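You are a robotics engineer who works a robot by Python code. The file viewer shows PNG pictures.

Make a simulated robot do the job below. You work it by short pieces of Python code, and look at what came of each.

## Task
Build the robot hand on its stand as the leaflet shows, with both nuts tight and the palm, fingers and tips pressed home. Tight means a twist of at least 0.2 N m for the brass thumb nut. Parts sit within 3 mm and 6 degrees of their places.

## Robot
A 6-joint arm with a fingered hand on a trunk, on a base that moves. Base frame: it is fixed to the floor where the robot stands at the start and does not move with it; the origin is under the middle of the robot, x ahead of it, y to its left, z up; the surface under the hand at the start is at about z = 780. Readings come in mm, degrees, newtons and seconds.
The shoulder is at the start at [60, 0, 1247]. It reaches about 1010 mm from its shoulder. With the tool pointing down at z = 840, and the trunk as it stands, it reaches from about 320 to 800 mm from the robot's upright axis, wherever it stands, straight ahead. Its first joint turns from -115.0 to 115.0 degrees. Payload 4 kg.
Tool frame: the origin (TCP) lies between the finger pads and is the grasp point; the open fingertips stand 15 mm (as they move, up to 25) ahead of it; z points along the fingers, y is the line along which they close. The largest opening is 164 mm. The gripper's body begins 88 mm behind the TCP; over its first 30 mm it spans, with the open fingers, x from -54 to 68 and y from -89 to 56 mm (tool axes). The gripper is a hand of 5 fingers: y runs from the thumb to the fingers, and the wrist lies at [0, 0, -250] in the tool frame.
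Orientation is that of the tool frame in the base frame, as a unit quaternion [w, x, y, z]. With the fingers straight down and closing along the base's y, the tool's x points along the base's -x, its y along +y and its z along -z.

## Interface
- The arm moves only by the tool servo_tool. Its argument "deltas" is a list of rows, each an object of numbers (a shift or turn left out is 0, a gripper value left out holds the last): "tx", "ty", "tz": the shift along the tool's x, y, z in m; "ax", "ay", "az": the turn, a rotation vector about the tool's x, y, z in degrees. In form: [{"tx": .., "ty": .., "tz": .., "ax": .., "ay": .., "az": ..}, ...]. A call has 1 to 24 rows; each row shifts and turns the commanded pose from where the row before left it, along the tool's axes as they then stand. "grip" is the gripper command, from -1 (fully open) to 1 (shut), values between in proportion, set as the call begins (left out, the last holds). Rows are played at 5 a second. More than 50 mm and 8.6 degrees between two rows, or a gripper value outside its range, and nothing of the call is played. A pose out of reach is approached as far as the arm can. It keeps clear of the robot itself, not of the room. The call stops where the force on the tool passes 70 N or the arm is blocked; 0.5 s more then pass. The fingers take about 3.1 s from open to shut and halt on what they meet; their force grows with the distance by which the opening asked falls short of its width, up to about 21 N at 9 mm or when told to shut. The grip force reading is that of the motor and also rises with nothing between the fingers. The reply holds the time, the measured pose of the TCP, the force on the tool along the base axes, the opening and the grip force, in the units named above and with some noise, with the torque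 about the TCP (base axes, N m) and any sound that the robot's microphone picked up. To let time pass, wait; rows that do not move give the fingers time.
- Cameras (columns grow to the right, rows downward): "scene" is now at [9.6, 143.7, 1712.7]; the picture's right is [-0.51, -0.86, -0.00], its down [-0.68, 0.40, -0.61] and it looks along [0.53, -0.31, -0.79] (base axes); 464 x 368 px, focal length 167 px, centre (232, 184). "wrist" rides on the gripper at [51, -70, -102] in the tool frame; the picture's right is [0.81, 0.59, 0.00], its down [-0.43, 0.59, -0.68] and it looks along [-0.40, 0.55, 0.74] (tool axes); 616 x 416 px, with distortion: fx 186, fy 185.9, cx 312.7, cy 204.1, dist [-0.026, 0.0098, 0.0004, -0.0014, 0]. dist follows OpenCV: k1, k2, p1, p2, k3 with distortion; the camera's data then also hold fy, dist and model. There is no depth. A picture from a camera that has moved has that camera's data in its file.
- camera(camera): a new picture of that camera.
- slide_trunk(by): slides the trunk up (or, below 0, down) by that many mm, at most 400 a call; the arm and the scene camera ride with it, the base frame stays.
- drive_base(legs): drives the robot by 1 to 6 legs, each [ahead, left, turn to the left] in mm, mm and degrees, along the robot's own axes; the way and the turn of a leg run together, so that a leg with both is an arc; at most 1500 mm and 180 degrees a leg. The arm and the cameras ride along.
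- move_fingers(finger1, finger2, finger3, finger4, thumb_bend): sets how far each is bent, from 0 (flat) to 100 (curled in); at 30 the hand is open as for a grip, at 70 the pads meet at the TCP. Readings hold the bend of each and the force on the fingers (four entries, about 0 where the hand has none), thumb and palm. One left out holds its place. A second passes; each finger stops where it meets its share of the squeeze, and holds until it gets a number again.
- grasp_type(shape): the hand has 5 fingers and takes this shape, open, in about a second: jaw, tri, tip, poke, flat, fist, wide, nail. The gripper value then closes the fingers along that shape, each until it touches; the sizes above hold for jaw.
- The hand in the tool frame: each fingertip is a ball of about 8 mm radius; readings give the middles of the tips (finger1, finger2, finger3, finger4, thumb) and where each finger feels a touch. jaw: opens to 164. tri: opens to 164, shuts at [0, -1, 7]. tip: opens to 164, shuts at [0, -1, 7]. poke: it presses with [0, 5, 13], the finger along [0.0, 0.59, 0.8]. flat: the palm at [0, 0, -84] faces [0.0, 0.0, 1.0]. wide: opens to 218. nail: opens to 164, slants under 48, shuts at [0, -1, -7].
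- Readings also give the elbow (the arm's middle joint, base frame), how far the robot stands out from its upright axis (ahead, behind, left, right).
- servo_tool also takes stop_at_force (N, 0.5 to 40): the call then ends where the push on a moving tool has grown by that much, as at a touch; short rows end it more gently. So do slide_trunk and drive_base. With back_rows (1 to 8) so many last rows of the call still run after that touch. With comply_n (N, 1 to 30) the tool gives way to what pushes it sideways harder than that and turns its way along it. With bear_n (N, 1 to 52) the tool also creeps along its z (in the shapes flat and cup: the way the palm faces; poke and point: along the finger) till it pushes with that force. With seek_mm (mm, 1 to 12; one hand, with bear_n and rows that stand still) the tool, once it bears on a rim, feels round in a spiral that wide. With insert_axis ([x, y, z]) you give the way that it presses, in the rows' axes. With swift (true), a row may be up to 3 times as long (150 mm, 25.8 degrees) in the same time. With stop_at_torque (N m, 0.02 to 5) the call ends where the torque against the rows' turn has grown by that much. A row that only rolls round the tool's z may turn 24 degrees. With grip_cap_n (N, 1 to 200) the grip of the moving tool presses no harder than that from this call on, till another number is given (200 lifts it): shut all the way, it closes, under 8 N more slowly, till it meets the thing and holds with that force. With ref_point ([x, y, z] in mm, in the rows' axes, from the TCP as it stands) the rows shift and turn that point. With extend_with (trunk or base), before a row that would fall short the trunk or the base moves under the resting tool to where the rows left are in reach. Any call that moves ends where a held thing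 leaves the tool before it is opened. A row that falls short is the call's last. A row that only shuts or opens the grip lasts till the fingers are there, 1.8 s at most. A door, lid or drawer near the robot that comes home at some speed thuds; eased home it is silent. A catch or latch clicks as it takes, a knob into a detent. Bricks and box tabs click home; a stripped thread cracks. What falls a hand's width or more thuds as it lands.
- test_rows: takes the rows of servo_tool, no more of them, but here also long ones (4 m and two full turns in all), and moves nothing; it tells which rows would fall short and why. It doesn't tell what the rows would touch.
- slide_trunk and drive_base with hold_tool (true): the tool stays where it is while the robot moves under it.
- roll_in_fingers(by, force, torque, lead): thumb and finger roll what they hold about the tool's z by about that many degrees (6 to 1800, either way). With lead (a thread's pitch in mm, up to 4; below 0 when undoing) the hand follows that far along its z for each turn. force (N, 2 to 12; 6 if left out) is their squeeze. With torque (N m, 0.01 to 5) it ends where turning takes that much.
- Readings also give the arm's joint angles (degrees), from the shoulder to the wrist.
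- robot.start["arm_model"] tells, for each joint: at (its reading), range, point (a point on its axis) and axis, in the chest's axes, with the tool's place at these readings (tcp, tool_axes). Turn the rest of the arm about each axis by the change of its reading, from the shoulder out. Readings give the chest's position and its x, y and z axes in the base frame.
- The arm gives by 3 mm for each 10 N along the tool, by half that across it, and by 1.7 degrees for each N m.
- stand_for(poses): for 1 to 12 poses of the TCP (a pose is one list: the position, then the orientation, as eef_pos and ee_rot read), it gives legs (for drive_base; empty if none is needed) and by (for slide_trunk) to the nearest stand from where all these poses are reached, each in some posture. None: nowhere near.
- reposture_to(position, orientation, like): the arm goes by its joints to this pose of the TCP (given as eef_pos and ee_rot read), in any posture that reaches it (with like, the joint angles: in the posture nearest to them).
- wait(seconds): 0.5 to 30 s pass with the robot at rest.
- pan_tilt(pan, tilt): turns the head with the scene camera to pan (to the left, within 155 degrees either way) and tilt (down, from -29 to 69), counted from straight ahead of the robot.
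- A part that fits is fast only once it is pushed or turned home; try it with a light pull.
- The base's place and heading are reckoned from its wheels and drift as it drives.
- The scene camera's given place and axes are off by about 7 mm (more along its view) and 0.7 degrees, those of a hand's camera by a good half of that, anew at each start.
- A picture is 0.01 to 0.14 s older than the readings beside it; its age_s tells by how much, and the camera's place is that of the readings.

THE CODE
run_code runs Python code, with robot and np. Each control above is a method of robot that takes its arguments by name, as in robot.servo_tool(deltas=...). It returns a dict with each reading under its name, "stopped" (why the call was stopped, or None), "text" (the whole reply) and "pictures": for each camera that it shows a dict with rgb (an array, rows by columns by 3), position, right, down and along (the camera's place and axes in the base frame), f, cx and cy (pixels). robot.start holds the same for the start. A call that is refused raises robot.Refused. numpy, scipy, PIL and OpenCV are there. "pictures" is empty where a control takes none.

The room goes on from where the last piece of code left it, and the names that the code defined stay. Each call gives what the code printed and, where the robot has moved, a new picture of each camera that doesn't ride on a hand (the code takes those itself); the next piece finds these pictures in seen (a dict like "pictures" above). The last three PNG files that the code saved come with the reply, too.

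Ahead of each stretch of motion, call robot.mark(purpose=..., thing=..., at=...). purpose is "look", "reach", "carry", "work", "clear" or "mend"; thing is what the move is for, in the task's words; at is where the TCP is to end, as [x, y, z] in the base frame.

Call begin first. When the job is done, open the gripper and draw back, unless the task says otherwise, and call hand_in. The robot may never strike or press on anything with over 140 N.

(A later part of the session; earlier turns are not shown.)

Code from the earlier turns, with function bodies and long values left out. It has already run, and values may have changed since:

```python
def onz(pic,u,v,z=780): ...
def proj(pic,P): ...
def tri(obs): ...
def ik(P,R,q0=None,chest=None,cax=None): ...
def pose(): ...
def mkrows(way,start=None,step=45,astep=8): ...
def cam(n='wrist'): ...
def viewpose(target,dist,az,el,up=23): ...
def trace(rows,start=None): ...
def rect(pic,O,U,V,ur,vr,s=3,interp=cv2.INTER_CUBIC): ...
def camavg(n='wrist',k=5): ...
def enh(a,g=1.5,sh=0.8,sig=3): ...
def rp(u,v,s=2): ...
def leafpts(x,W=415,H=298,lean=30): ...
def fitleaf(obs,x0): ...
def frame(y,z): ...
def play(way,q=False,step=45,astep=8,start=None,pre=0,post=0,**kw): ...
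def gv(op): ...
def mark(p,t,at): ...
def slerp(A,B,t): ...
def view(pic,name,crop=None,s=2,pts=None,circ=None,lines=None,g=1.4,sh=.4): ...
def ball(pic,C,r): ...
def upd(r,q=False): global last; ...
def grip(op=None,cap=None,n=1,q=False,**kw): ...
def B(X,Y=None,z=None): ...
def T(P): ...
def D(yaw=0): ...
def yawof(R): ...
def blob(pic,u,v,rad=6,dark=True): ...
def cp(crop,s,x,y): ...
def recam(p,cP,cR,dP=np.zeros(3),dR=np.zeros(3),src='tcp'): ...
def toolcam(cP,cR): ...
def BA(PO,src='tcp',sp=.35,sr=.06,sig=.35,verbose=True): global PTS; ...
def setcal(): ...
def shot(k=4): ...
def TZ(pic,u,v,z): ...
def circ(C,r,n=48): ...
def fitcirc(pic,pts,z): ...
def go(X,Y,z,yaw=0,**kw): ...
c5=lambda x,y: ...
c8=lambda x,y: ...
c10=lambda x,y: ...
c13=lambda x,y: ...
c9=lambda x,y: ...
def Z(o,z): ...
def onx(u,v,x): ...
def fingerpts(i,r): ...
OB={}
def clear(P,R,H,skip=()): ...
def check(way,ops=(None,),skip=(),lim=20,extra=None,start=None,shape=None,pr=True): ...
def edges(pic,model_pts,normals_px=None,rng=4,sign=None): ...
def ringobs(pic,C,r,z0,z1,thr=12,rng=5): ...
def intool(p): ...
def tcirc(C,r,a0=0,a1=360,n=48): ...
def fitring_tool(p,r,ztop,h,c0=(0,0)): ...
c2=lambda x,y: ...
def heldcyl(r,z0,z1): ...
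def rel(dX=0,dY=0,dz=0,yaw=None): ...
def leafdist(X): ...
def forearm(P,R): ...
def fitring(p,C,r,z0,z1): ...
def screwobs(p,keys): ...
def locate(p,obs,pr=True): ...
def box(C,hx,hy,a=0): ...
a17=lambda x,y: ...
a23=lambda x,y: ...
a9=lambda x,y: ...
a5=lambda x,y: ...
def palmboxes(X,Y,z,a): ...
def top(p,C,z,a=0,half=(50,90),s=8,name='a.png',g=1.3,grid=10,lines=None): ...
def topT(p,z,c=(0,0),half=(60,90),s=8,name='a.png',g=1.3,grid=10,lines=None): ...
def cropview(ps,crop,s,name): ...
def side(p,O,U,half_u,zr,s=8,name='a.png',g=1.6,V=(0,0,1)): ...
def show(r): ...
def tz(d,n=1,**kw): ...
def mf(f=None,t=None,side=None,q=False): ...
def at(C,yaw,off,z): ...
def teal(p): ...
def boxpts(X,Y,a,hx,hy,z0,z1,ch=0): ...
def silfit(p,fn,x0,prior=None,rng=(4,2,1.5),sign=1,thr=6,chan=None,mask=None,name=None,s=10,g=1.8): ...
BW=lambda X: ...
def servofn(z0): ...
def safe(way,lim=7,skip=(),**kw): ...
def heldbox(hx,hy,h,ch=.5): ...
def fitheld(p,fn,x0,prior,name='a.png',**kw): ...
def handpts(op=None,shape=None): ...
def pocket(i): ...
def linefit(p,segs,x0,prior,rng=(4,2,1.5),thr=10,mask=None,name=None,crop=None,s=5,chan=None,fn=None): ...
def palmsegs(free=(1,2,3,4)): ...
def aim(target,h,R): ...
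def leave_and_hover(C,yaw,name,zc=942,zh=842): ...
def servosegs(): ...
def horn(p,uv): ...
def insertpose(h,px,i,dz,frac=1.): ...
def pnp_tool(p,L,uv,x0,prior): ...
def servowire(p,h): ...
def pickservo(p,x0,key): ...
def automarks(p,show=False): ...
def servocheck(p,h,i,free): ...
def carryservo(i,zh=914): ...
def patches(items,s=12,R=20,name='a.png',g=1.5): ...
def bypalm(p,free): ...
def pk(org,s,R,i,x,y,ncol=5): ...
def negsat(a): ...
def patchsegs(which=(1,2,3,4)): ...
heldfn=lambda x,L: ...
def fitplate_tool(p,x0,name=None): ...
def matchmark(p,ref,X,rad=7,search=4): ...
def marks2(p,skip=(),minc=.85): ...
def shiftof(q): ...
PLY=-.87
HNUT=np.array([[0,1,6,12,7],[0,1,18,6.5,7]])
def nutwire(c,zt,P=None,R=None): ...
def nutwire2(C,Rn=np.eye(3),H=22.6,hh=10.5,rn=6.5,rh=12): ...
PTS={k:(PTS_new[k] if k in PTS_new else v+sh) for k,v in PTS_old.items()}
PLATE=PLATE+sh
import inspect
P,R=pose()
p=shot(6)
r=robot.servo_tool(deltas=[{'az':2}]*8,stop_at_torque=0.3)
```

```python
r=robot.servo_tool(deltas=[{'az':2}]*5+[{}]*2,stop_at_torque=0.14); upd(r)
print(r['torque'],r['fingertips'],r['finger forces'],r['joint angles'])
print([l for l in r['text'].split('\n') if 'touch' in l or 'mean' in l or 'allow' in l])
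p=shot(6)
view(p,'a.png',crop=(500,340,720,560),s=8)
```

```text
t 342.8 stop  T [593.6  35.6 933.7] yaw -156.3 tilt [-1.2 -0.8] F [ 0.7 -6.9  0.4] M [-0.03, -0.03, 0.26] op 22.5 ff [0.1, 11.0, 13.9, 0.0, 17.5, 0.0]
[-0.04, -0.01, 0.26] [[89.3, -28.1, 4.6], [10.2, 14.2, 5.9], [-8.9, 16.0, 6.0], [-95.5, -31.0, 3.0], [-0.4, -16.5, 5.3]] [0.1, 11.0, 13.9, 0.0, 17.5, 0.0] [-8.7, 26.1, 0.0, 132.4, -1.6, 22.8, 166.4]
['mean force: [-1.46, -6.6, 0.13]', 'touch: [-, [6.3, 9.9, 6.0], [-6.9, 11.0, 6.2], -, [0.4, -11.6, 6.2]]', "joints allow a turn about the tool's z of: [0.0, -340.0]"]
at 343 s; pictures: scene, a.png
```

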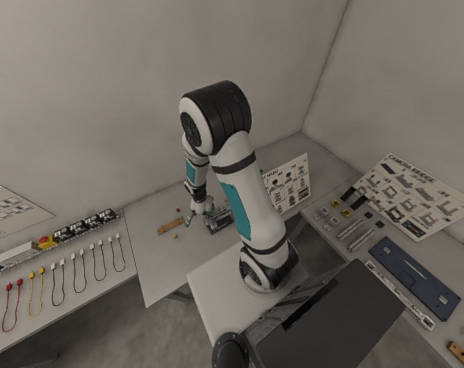

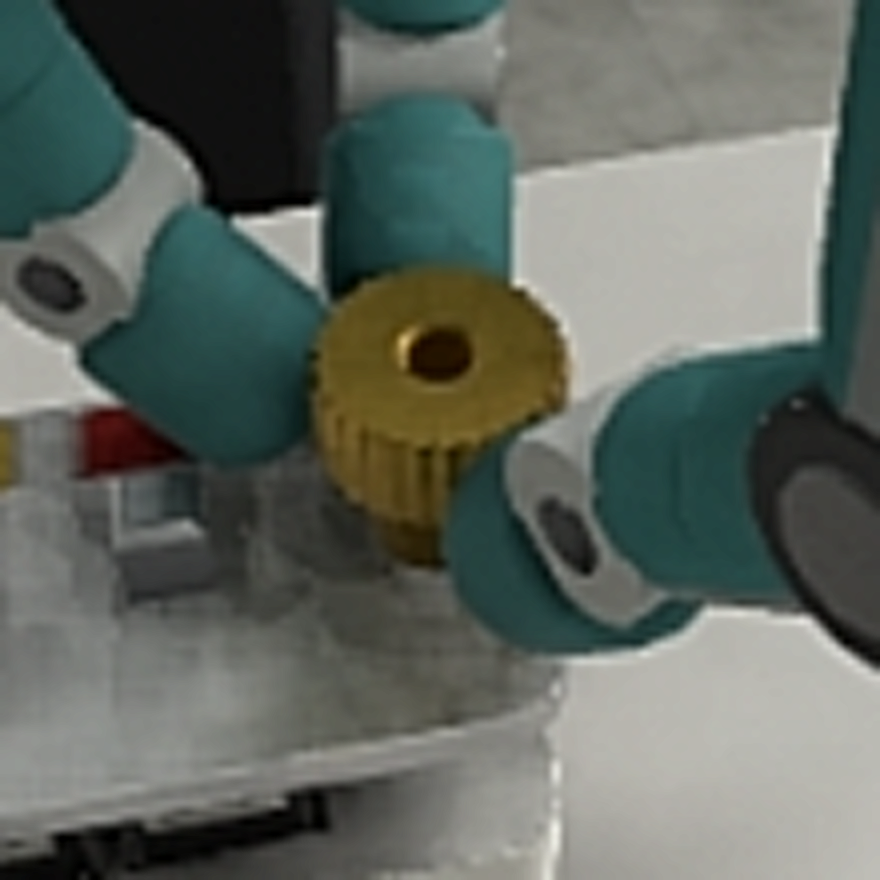

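```python
ms=[robot.camera(camera='wrist').get('torque') for _ in range(4)]
print(ms)
OB['nutL']=(592.0,36.0,909,933.6,12,12,0)
N2=np.array([806.6,-268,0])
P,R=pose()
way=[(B(592,36,975),D(-156)),(B(640,0,990),D(-120)),(B(790,-220,930),D(-10)),(B(806.6,-268,850),D(0))]
check(way,ops=(40,),skip=('nutL','nut2'))
# nut in the tool frame
def fn(x): return nutwire2(np.array(x[:3]),np.eye(3),24,11.3,7.2,12.2)
import dis
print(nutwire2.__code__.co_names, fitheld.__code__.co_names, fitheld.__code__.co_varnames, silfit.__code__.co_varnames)
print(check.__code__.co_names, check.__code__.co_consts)
```

```text
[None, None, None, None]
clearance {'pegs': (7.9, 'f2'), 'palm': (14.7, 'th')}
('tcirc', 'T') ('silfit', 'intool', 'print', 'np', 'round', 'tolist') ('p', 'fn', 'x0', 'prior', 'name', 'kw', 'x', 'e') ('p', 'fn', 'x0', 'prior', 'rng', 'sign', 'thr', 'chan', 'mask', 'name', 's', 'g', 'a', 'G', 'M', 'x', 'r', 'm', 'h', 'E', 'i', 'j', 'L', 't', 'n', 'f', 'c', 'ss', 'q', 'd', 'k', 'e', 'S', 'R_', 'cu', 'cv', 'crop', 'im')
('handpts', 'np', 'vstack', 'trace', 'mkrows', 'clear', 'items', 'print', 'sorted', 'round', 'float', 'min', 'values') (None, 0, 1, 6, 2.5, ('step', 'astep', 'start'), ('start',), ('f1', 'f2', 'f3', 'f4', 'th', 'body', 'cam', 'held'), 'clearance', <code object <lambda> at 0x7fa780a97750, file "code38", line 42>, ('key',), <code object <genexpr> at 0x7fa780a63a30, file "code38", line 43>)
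at 343 s; pictures: none, as the robot has not moved
```

```python
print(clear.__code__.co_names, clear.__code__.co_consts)
mark('clear','left brass nut',B(592,36,960))
r=robot.servo_tool(deltas=[{}]*2,grip=gv(40),grip_cap_n=10); upd(r)
mark('reach','second brass nut',B(806.6,-268,806.5))
r=play([(B(592,36,975),D(-156),25),(B(640,0,990),D(-120)),(B(790,-220,930),D(-10)),(B(806.6,-268,850),D(0))],astep=8.5)
p=shot(); W70=p; view(p,'a.png')
```

```text
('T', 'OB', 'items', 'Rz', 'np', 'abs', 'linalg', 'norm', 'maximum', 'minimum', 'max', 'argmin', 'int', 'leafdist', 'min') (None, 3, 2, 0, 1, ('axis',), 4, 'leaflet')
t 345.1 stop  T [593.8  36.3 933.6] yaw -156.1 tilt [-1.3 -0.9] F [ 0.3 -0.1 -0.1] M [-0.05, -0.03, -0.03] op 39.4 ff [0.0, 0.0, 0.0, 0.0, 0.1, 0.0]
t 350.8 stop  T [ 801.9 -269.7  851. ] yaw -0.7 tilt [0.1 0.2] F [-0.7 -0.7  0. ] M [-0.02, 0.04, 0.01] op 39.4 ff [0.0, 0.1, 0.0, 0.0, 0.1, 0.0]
at 351 s; pictures: scene, a.png
```

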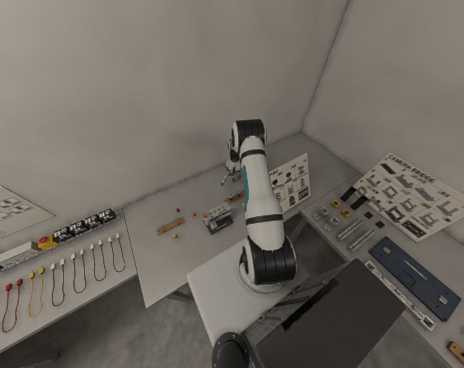

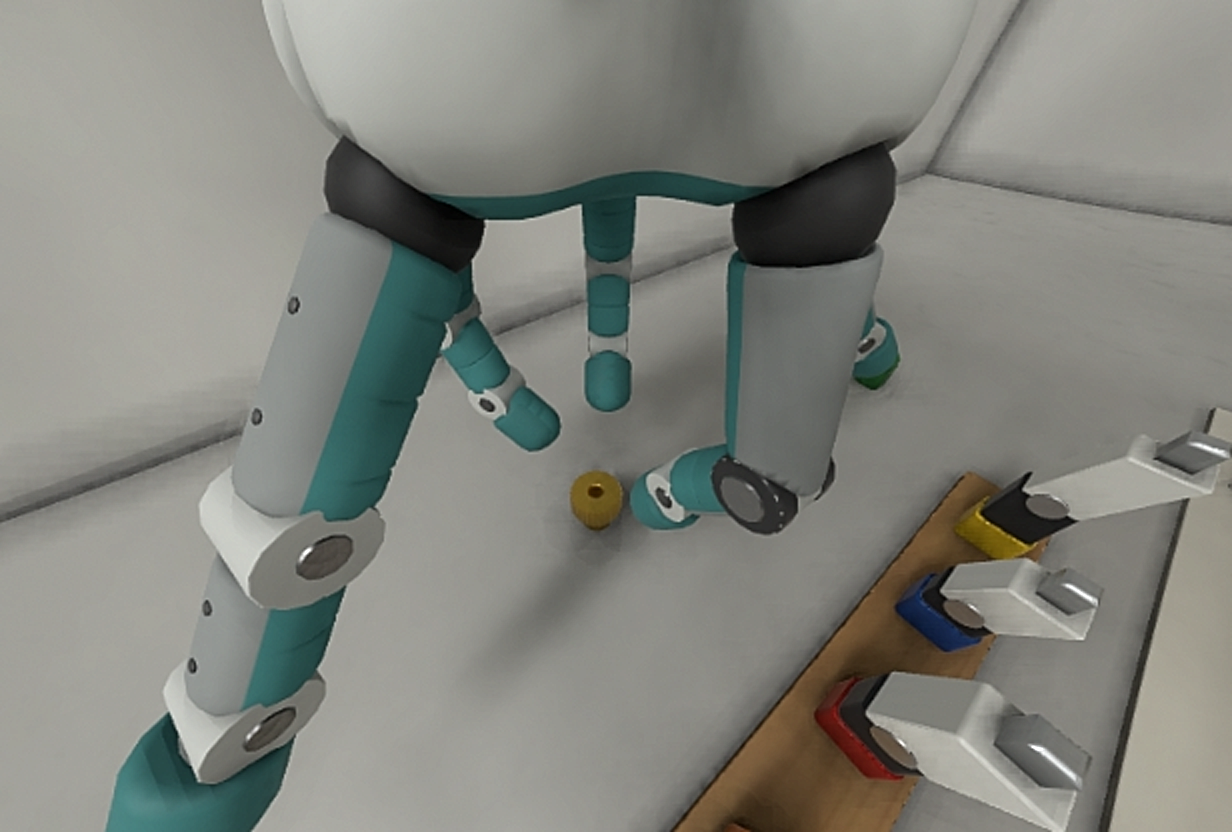

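```python
print(nutwire2(B(806.6,-268,805.4),np.eye(3),24,11.3,7.2,12.2)[0][:2])
top(p,(806.6,-268),805.4,a=0,half=(25,25),s=16,name='a.png',grid=5)
view(p,'b.png',crop=(540,440,660,560),s=16)
```

```text
[[ 630.  -583.8  805.4]
 [ 629.9 -582.1  805.4]]
at 351 s; pictures: a.png, b.png
```

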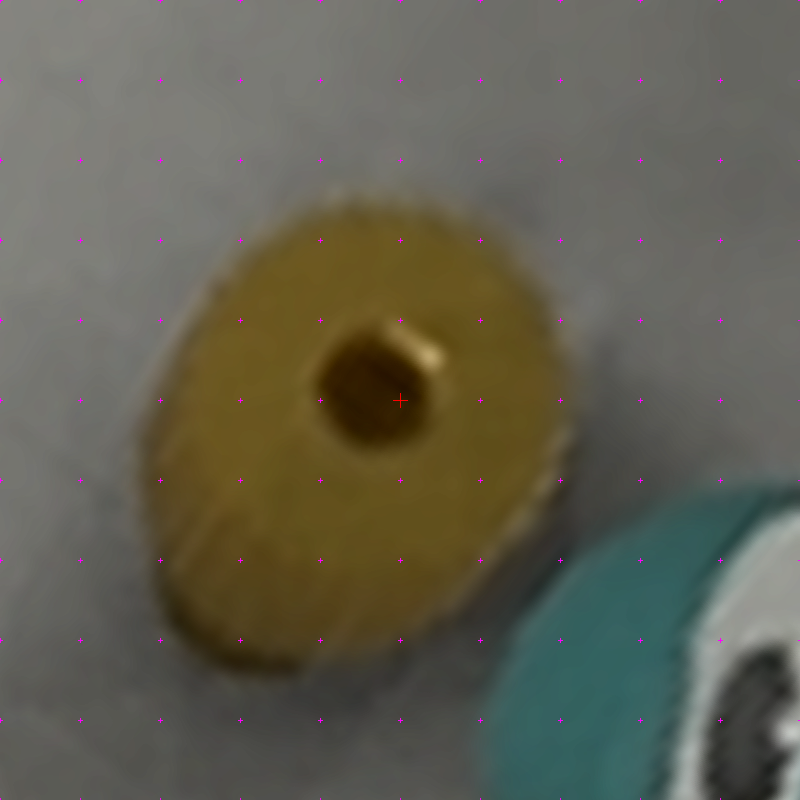

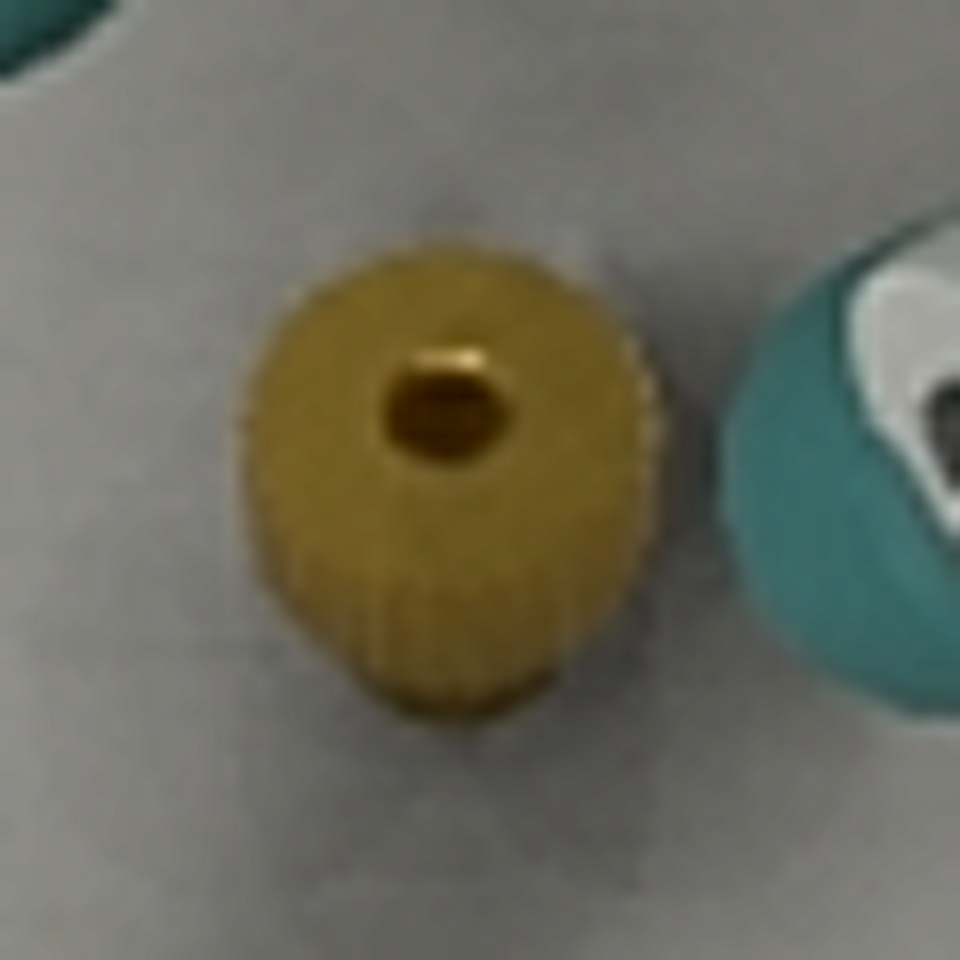

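```python
r=play([(B(806.6,-266.7,825),D(0),25),(B(806.6,-266.7,806.3),D(0),12)],post=1)
p=shot(); W71=p
topT(p,0.5,half=(30,30),s=14,grid=5,name='a.png'); view(p,'b.png')
```

```text
t 352.1 stop  T [ 806.7 -266.8  805.6] yaw -0.3 tilt [0.  0.3] F [ 0.5 -0.8  0.7] M [0.03, 0.03, 0.0] op 39.4 ff [0.0, 0.0, 0.0, 0.1, 0.1, 0.1]
at 352 s; pictures: scene, a.png, b.png
```

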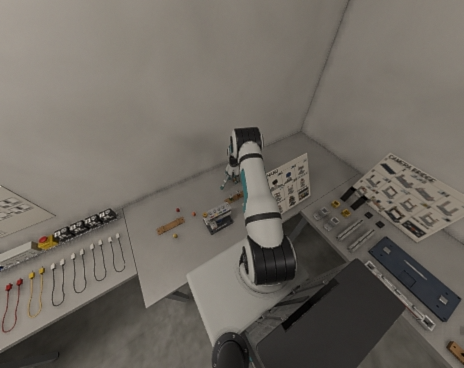

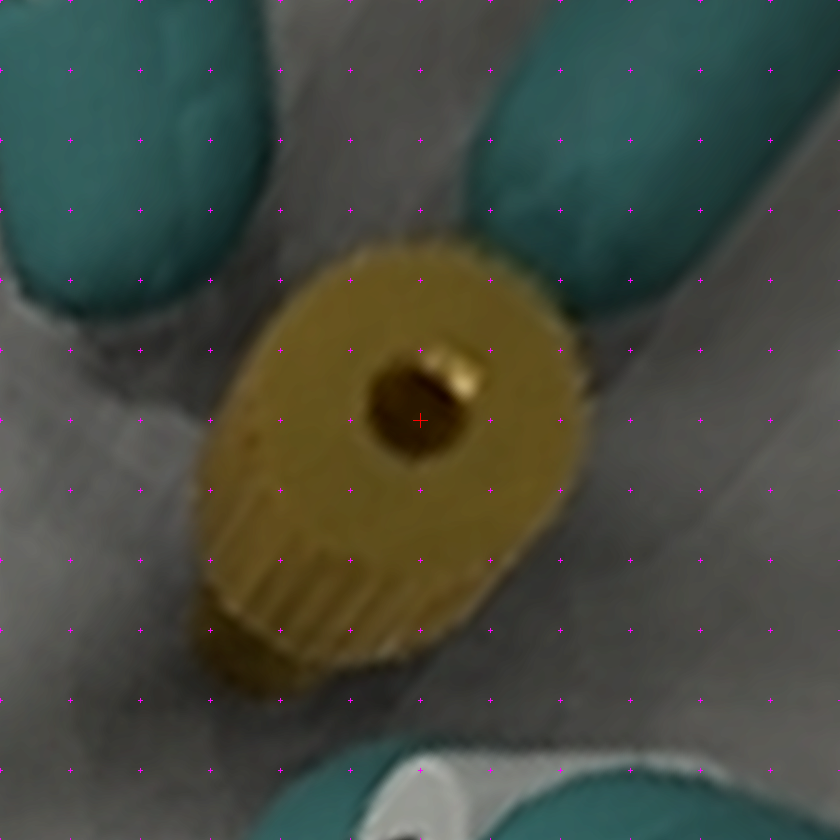

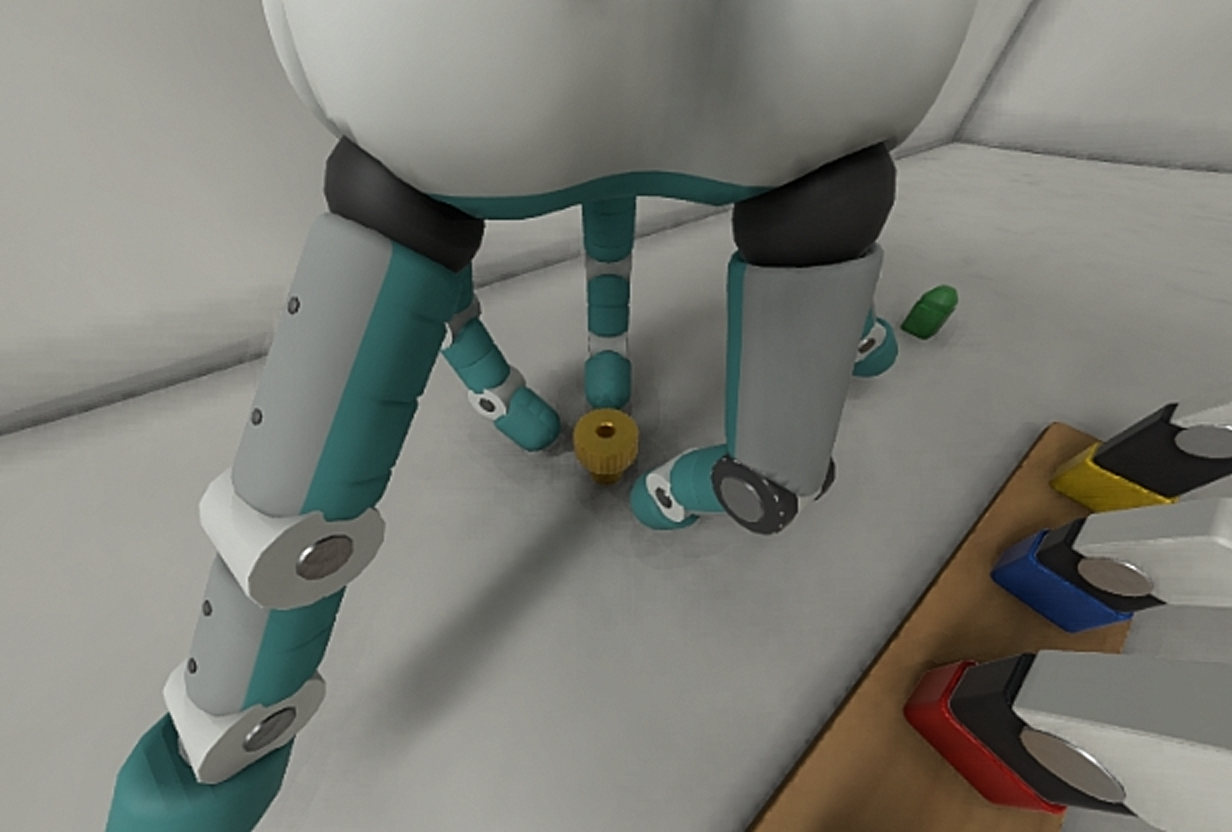

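```python
r=grip(cap=10,n=4)
print(r['fingertips'],r['finger forces'])
p=shot(); W72=p
topT(p,0.5,half=(30,30),s=14,grid=5,name='a.png')
OB['rackf']=(676,-285,780,870,18,122,0)
SRt=np.array([590.9,-97,919.7])
way=[(B(806.6,-266.7,850),D(0),25),(B(780,-220,930),D(3)),(B(640,-110,980),D(15)),(B(591,-97,972),D(18)),(B(591,-97,950),D(18))]
check(way,ops=(24,),skip=('nut2',),extra=HNUT,lim=40)
st=(B(591,-97,938),D(25))
check([(B(591,-97,936),D(-60)),(B(591,-97,934),D(-160))],ops=(24,34),start=st,skip=('nut2',),lim=40)
```

```text
t 354.0 stop  T [ 806.5 -266.8  805.5] yaw -0.3 tilt [0.  0.3] F [-0.  -0.9  0.5] M [0.01, -0.0, 0.0] op 18.9 ff [0.0, 4.9, 4.1, 0.0, 7.4, 0.0]
   tips [[11.7, 15.2, 6.5], [-10.8, 15.3, 5.8], [-0.7, -16.3, 7.0]] touch [None, [7.0, 11.0, 7.4], [-9.3, 10.7, 5.8], None, [-1.3, -11.9, 7.4]]
[[99.4, -32.9, 0.3], [11.7, 15.2, 6.5], [-10.8, 15.3, 5.8], [-99.7, -33.0, 0.2], [-0.7, -16.3, 7.0]] [0.0, 4.9, 4.1, 0.0, 7.4, 0.0]
clearance {'studR': (7.5, 'held'), 'leaflet': (16.1, 'f4'), 'palm': (16.2, 'held'), 'pegs': (18.0, 'f2'), 'bluetip': (30.5, 'f4')}
clearance {'pegs': (-0.5, 'f4'), 'nutL': (3.4, 'f4'), 'leaflet': (6.7, 'f4'), 'palm': (9.2, 'f4'), 'studR': (10.2, 'f2'), 'studL': (21.2, 'f4')}
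at 354 s; pictures: scene, a.png
```

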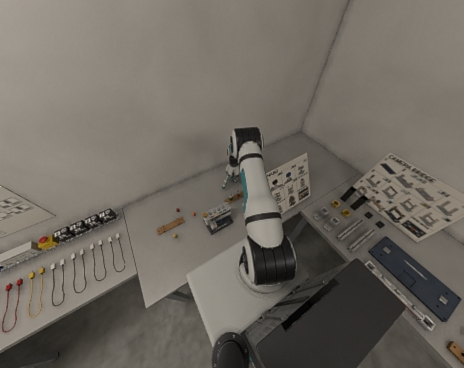

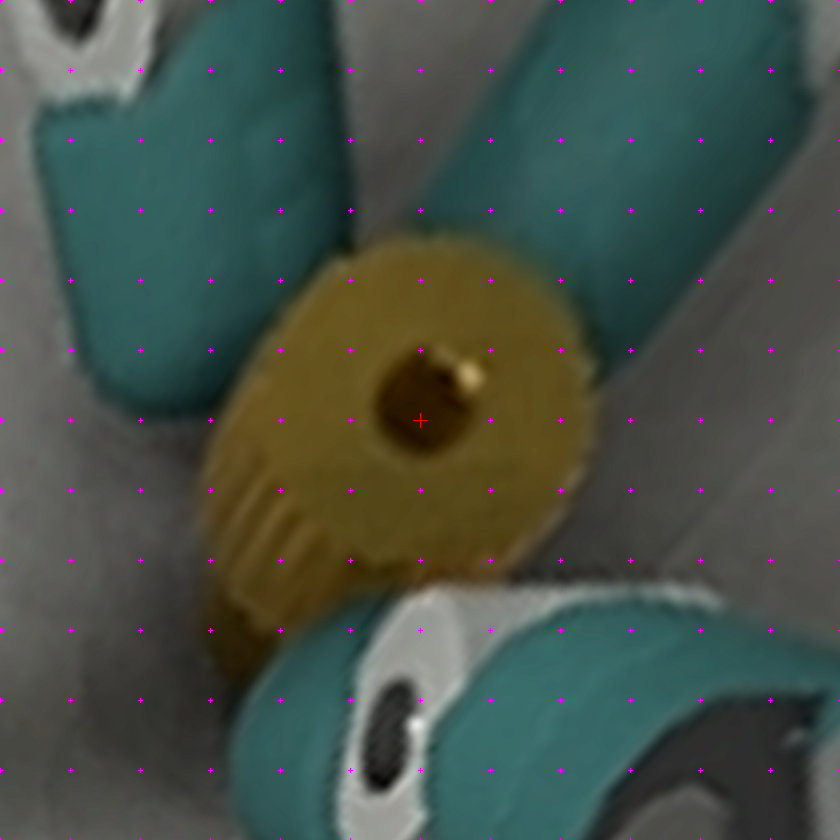

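```python
mark('carry','second brass nut',B(591,-97,938))
way=[(B(806.6,-266.7,850),D(0),22),(B(780,-220,930),D(3)),(B(640,-108,982),D(15)),(B(594,-97,972),D(18),25),(B(591,-97,951),D(18),12)]
r=play(way,post=1)
p=shot(6); W73=p; view(p,'b.png')
print(r['fingertips'])
topT(p,0.5,half=(30,30),s=14,grid=5,name='a.png')
```

```text
t 358.0 stop  T [587.9 -98.6 950.8] yaw 17.9 tilt [-0.4 -0.1] F [-0.9 -0.3 -0.8] M [-0.01, -0.0, 0.03] op 17.8 ff [0.0, 6.1, 5.9, 0.0, 9.7, 0.0]
[[88.7, -29.0, 5.0], [11.7, 15.2, 6.5], [-10.8, 15.3, 5.8], [-99.7, -33.0, 0.2], [-0.7, -16.3, 7.0]]
at 358 s; pictures: scene, b.png, a.png
```

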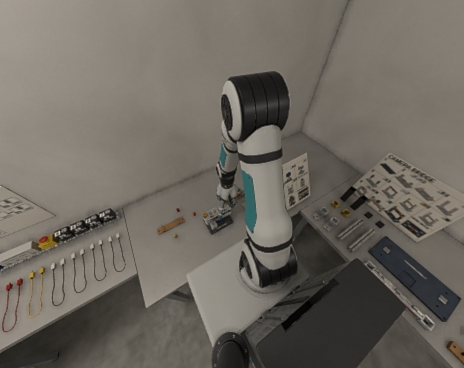

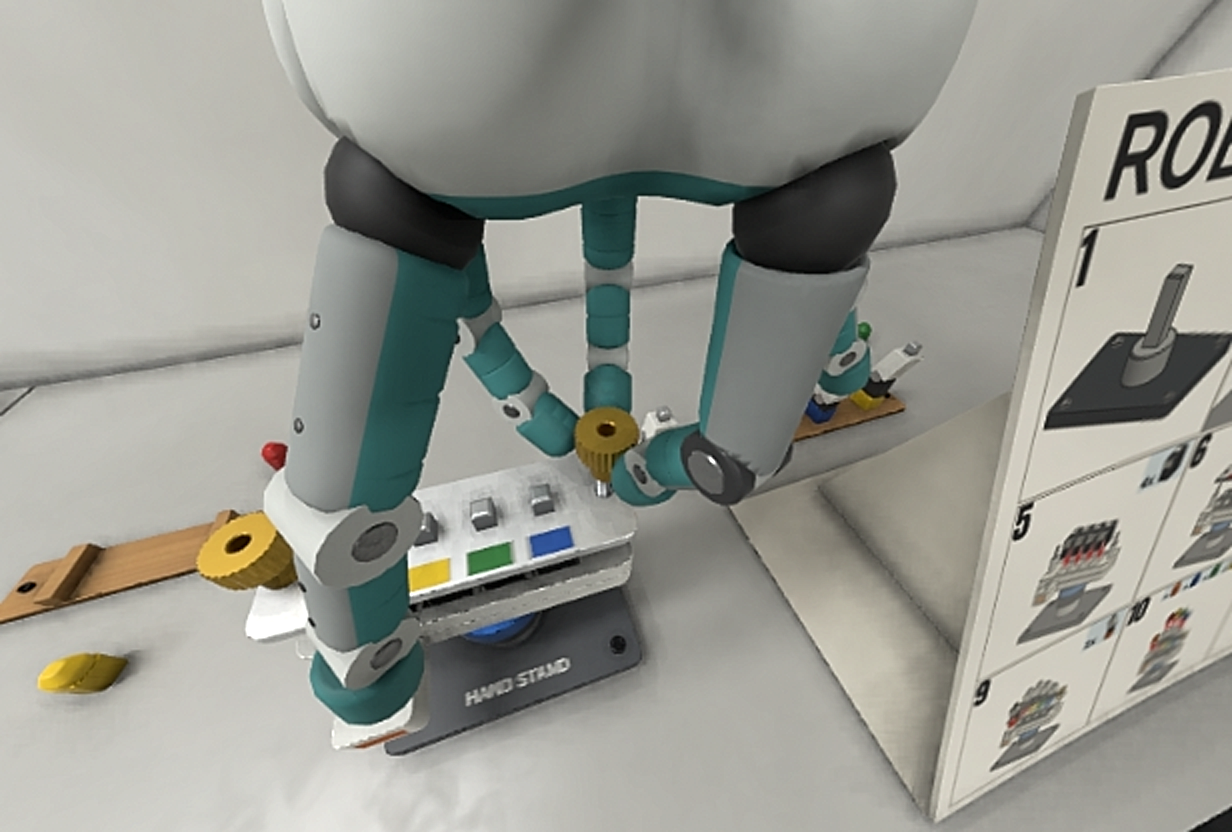

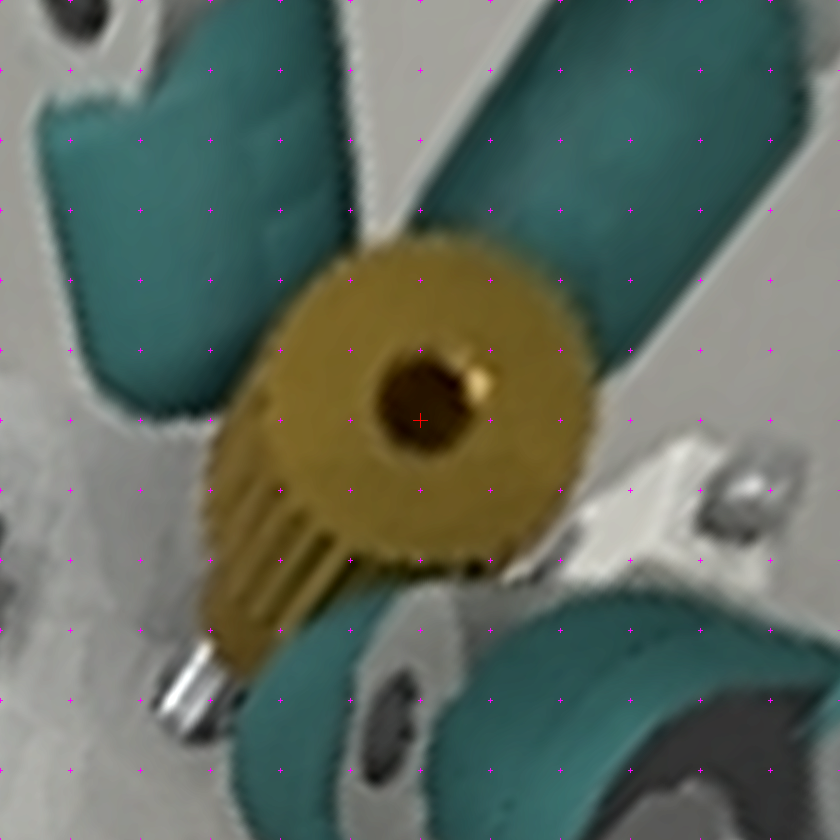

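```python
print(PLATE,PLY,patchsegs((3,4))[:2])
x=linefit(p,patchsegs((3,4)),[PLATE[0],PLATE[1],PLATE[2],PLY],[2,2,.5,.5],chan=negsat,thr=5,name='a.png',crop=(380,440,680,640),s=8)
print(x)
top(p,(591,-97),909.4,a=0,half=(30,45),s=12,name='b.png',grid=5)
obs=marks2(p); print(obs)
```

```text
[590.6 -30.5 909.4] -0.87 [((-13.0, -21.35, 0), (-13.0, -3.6500000000000004, 0), (-1, 0, 0)), ((-22.7, -21.35, 0), (-22.7, -3.6500000000000004, 0), (1, 0, 0))]
(array([590.6, -31.6, 907.8,  -0.9]), (86, 0.29))
sFR 0.96; 
{'sFR': array([306.3,  93.3])}
at 358 s; pictures: a.png, b.png
```

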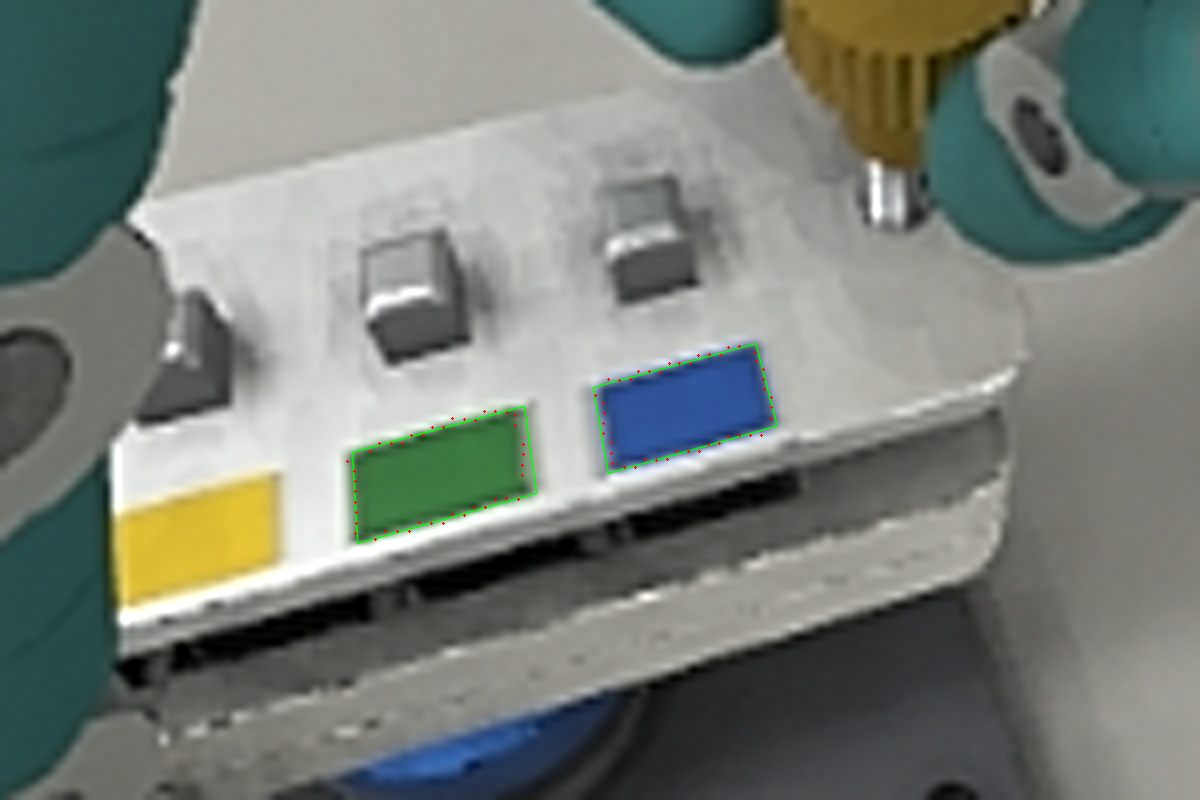

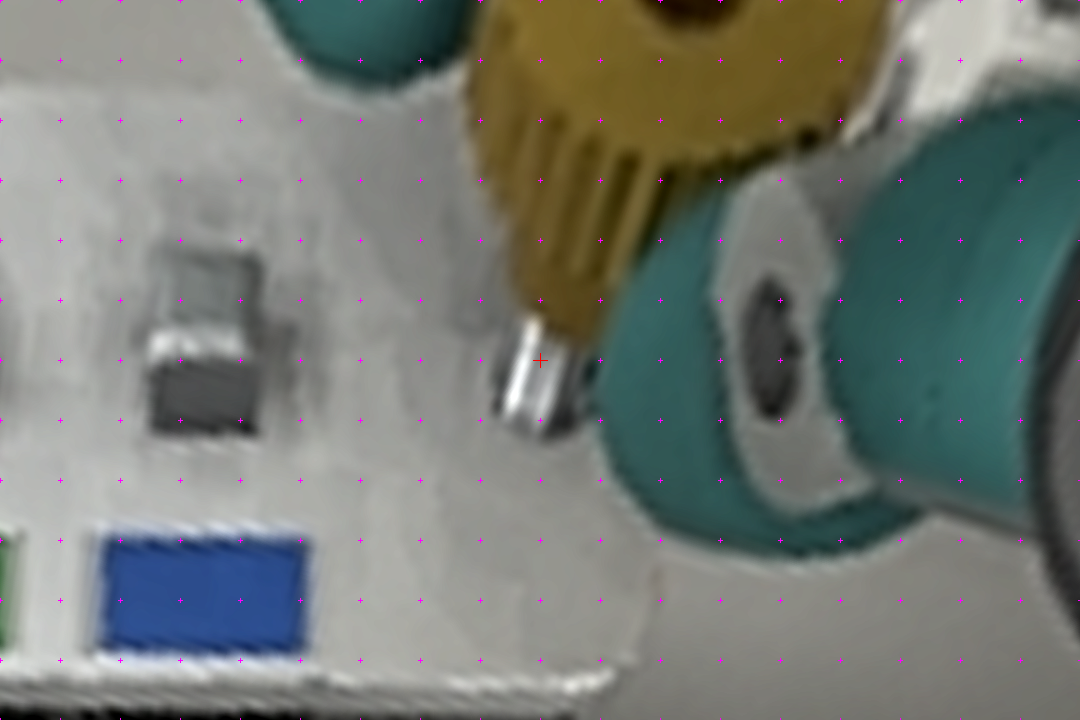

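```python
print(TZ(p,*rp(933,823),782.4))
def ray(p,u,v):
    a=TZ(p,u,v,900); c=T(p['position']); d=a-c; return c,d/np.linalg.norm(d)
def ray2(p,u,v):
    import cv2
    K=np.array([[p['f'],0,p['cx']],[0,p['fy'],p['cy']],[0,0,1.]])
    x=cv2.undistortPoints(np.array([[[u,v]]],float),K,np.array(p['dist'],float))[0,0]
    d=x[0]*np.array(p['right'])+x[1]*np.array(p['down'])+np.array(p['along'])
    c=T(np.array(p['position'])); d=T(np.array(p['position'])+d)-c
    return c,d/np.linalg.norm(d)
c,d=ray2(p,*rp(1096,86)); print(c,d)
for X in (575,581,587): print(c+d*(X-c[0])/d[0])
c,d=ray2(p,*rp(1078,93)); 
for X in (581,587): print(c+d*(X-c[0])/d[0])
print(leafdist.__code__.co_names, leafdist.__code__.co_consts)
view(p,'a.png',crop=(1000,40,1232,240),s=8)
view(p,'b.png',crop=(860,680,1060,832),s=8)
```

```text
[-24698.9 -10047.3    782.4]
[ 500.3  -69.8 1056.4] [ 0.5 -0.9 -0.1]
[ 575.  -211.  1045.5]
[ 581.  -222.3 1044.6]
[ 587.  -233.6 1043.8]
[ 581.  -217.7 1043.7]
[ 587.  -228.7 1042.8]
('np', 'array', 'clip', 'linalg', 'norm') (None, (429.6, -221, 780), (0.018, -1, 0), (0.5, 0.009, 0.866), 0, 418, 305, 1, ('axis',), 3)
at 358 s; pictures: a.png, b.png
```

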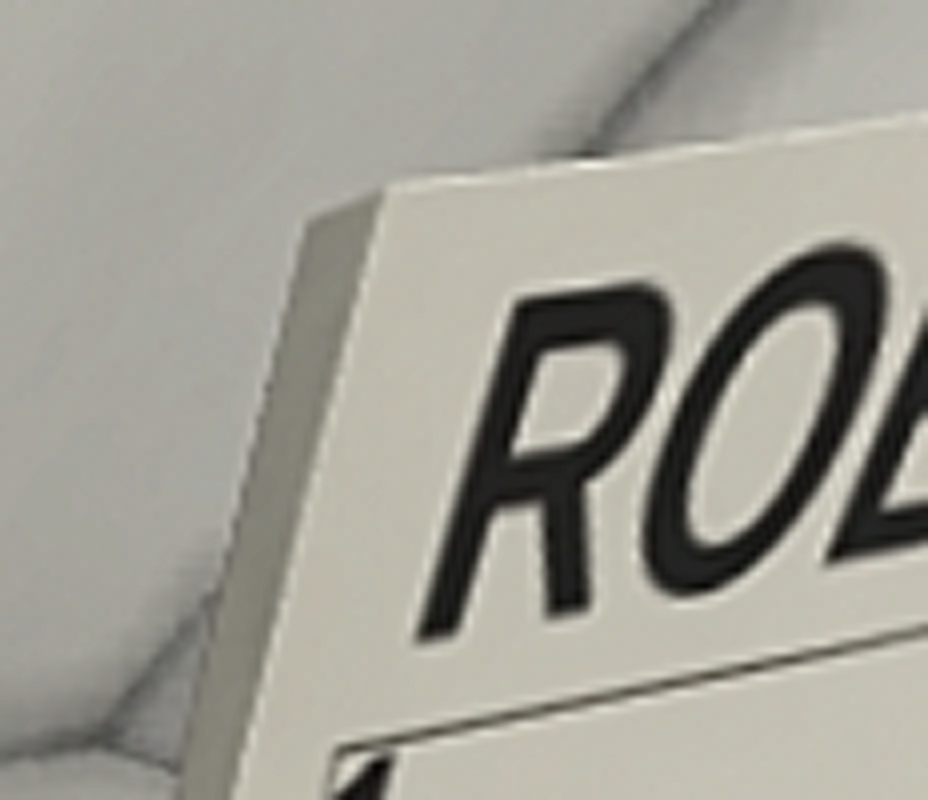

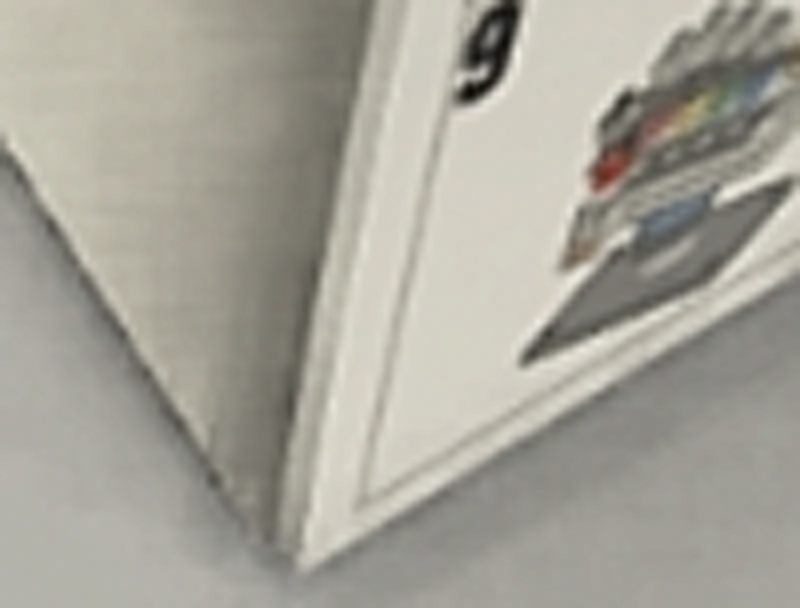

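```python
print(TZ(p,934,823,782.4))
P,R=pose(); t=T(P)
r=play([(B(t[0]+1.1,t[1]+1.0,947),D(18),4),(B(t[0]+1.1,t[1]+1.0,934),D(18),2)],stop_at_force=3)
p=shot(6); W74=p; view(p,'b.png',crop=(380,340,720,640),s=7)
```

```text
Traceback (most recent call last):
  File "code2", line 14, in onz
    o,d=ray(pic,u,v); return o+d*(z-o[2])/d[2]
        ~~~^^^^^^^^^
  File "code132", line 3, in ray
    a=TZ(p,u,v,900); c=T(p['position']); d=a-c; return c,d/np.linalg.norm(d)
  File "code30", line 31, in TZ
    def TZ(pic,u,v,z): return T(onz(pic,*rp(u,v),z))
                                ~~~^^^^^^^^^^^^^^^^
  File "code2", line 14, in onz
    o,d=ray(pic,u,v); return o+d*(z-o[2])/d[2]
        ~~~^^^^^^^^^
RecursionError: maximum recursion depth exceeded
at 358 s; pictures: none, as the robot has not moved
```

```python
import cv2
def ray(pic,u,v):
    K=np.array([[pic['f'],0,pic['cx']],[0,pic.get('fy',pic['f']) or pic['f'],pic['cy']],[0,0,1.]])
    dist=pic.get('dist'); dist=np.zeros(5) if dist is None else np.array(dist,float)
    x=cv2.undistortPoints(np.array([[[u,v]]],float),K,dist)[0,0]
    d=x[0]*np.array(pic['right'])+x[1]*np.array(pic['down'])+np.array(pic['along'])
    return np.array(pic['position'],float),d/np.linalg.norm(d)
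print(TZ(p,934,823,782.4))
Q=B(450,-300,782.4); uv=np.ravel(proj(p,Q)); print(uv, onz(p,uv[0],uv[1],782.4)-Q)
P,R=pose(); t=T(P)
r=play([(B(t[0]+1.1,t[1]+1.0,947),D(18),4),(B(t[0]+1.1,t[1]+1.0,934),D(18),2)],stop_at_force=3)
p=shot(6); W74=p; view(p,'b.png',crop=(380,340,720,640),s=7)
```

```text
[ 426.8 -220.7  782.4]
[114.1  61.5] [-0. -0.  0.]
t 360.1 stop stopped in row 8: the force on the tool changed by as much as was aske T [590.5 -96.4 938.5] yaw 18.0 tilt [-0.1 -0.2] F [-1.3  1.1 -0.2] M [0.0, 0.07, -0.03] op 17.4 ff [0.1, 6.7, 5.5, 0.0, 10.9, 0.1]
at 360 s; pictures: scene, b.png
```

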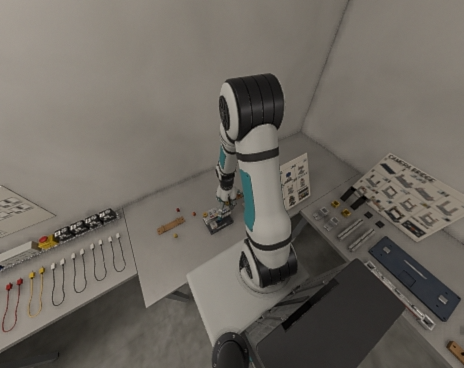

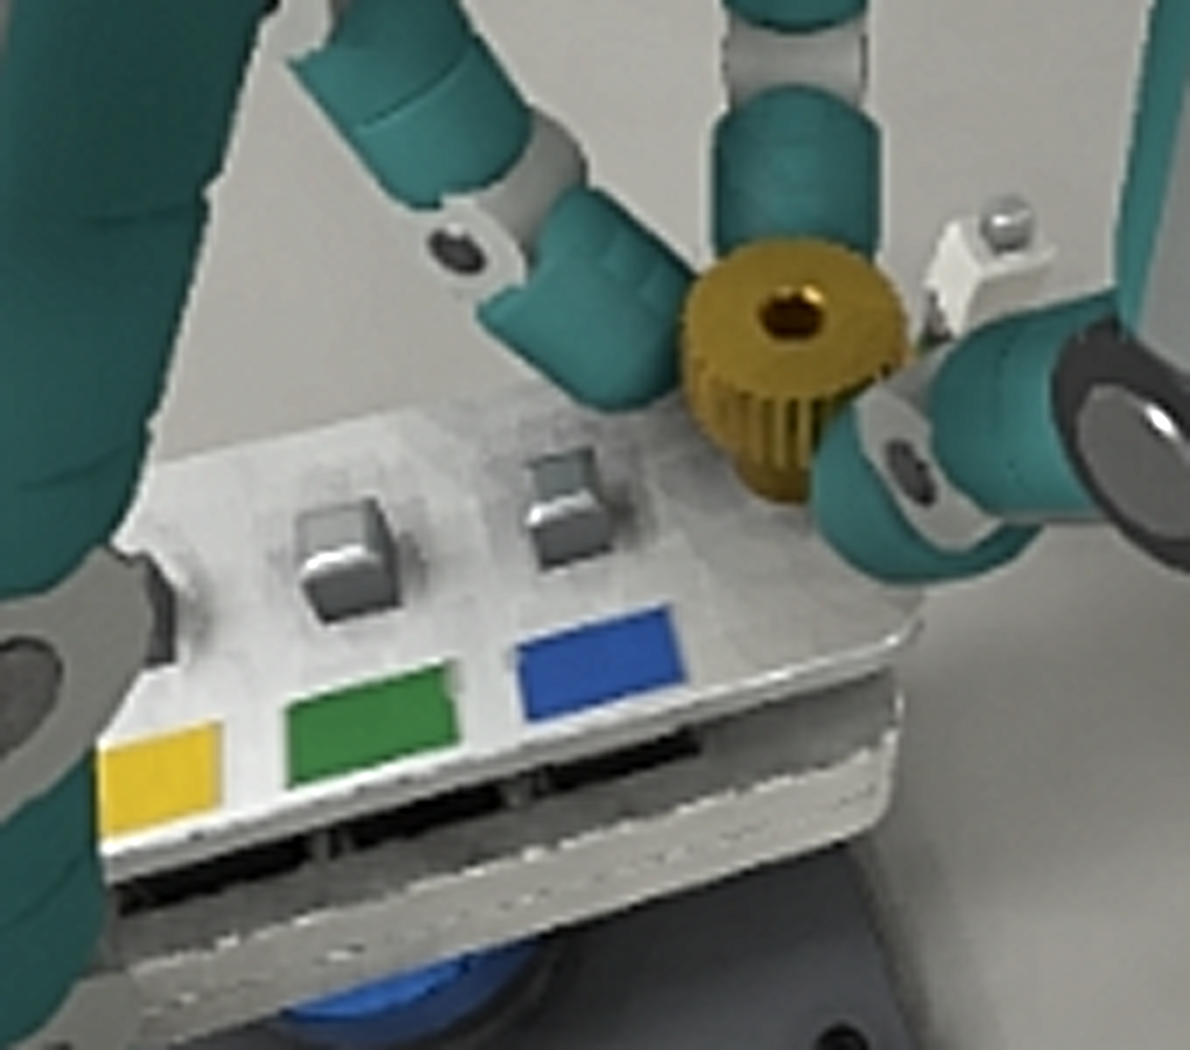

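```python
mark('work','right brass nut',B(590.3,-96.8,934))
r=robot.servo_tool(deltas=[{'az':17.5}]*10,bear_n=3,stop_at_torque=0.15); upd(r)
print(r['fingertips'],r['joint angles'])
p=shot(6); W75=p; view(p,'b.png')
topT(p,0.5,half=(30,30),s=14,grid=5,name='a.png')
```

```text
t 362.9 stop  T [590.2 -96.2 937.8] yaw -156.8 tilt [ 0.4 -0.2] F [0.2 0.8 1.1] M [-0.01, 0.0, 0.07] op 18.5 ff [0.1, 6.3, 5.6, 0.0, 9.8, 0.1]
[[88.7, -29.0, 5.0], [9.7, 14.9, 6.9], [-11.7, 15.1, 6.6], [-99.7, -33.0, 0.2], [-0.7, -16.3, 7.0]] [12.1, 25.2, 0.0, 133.1, -0.2, 21.1, 144.8]
at 363 s; pictures: scene, b.png, a.png
```

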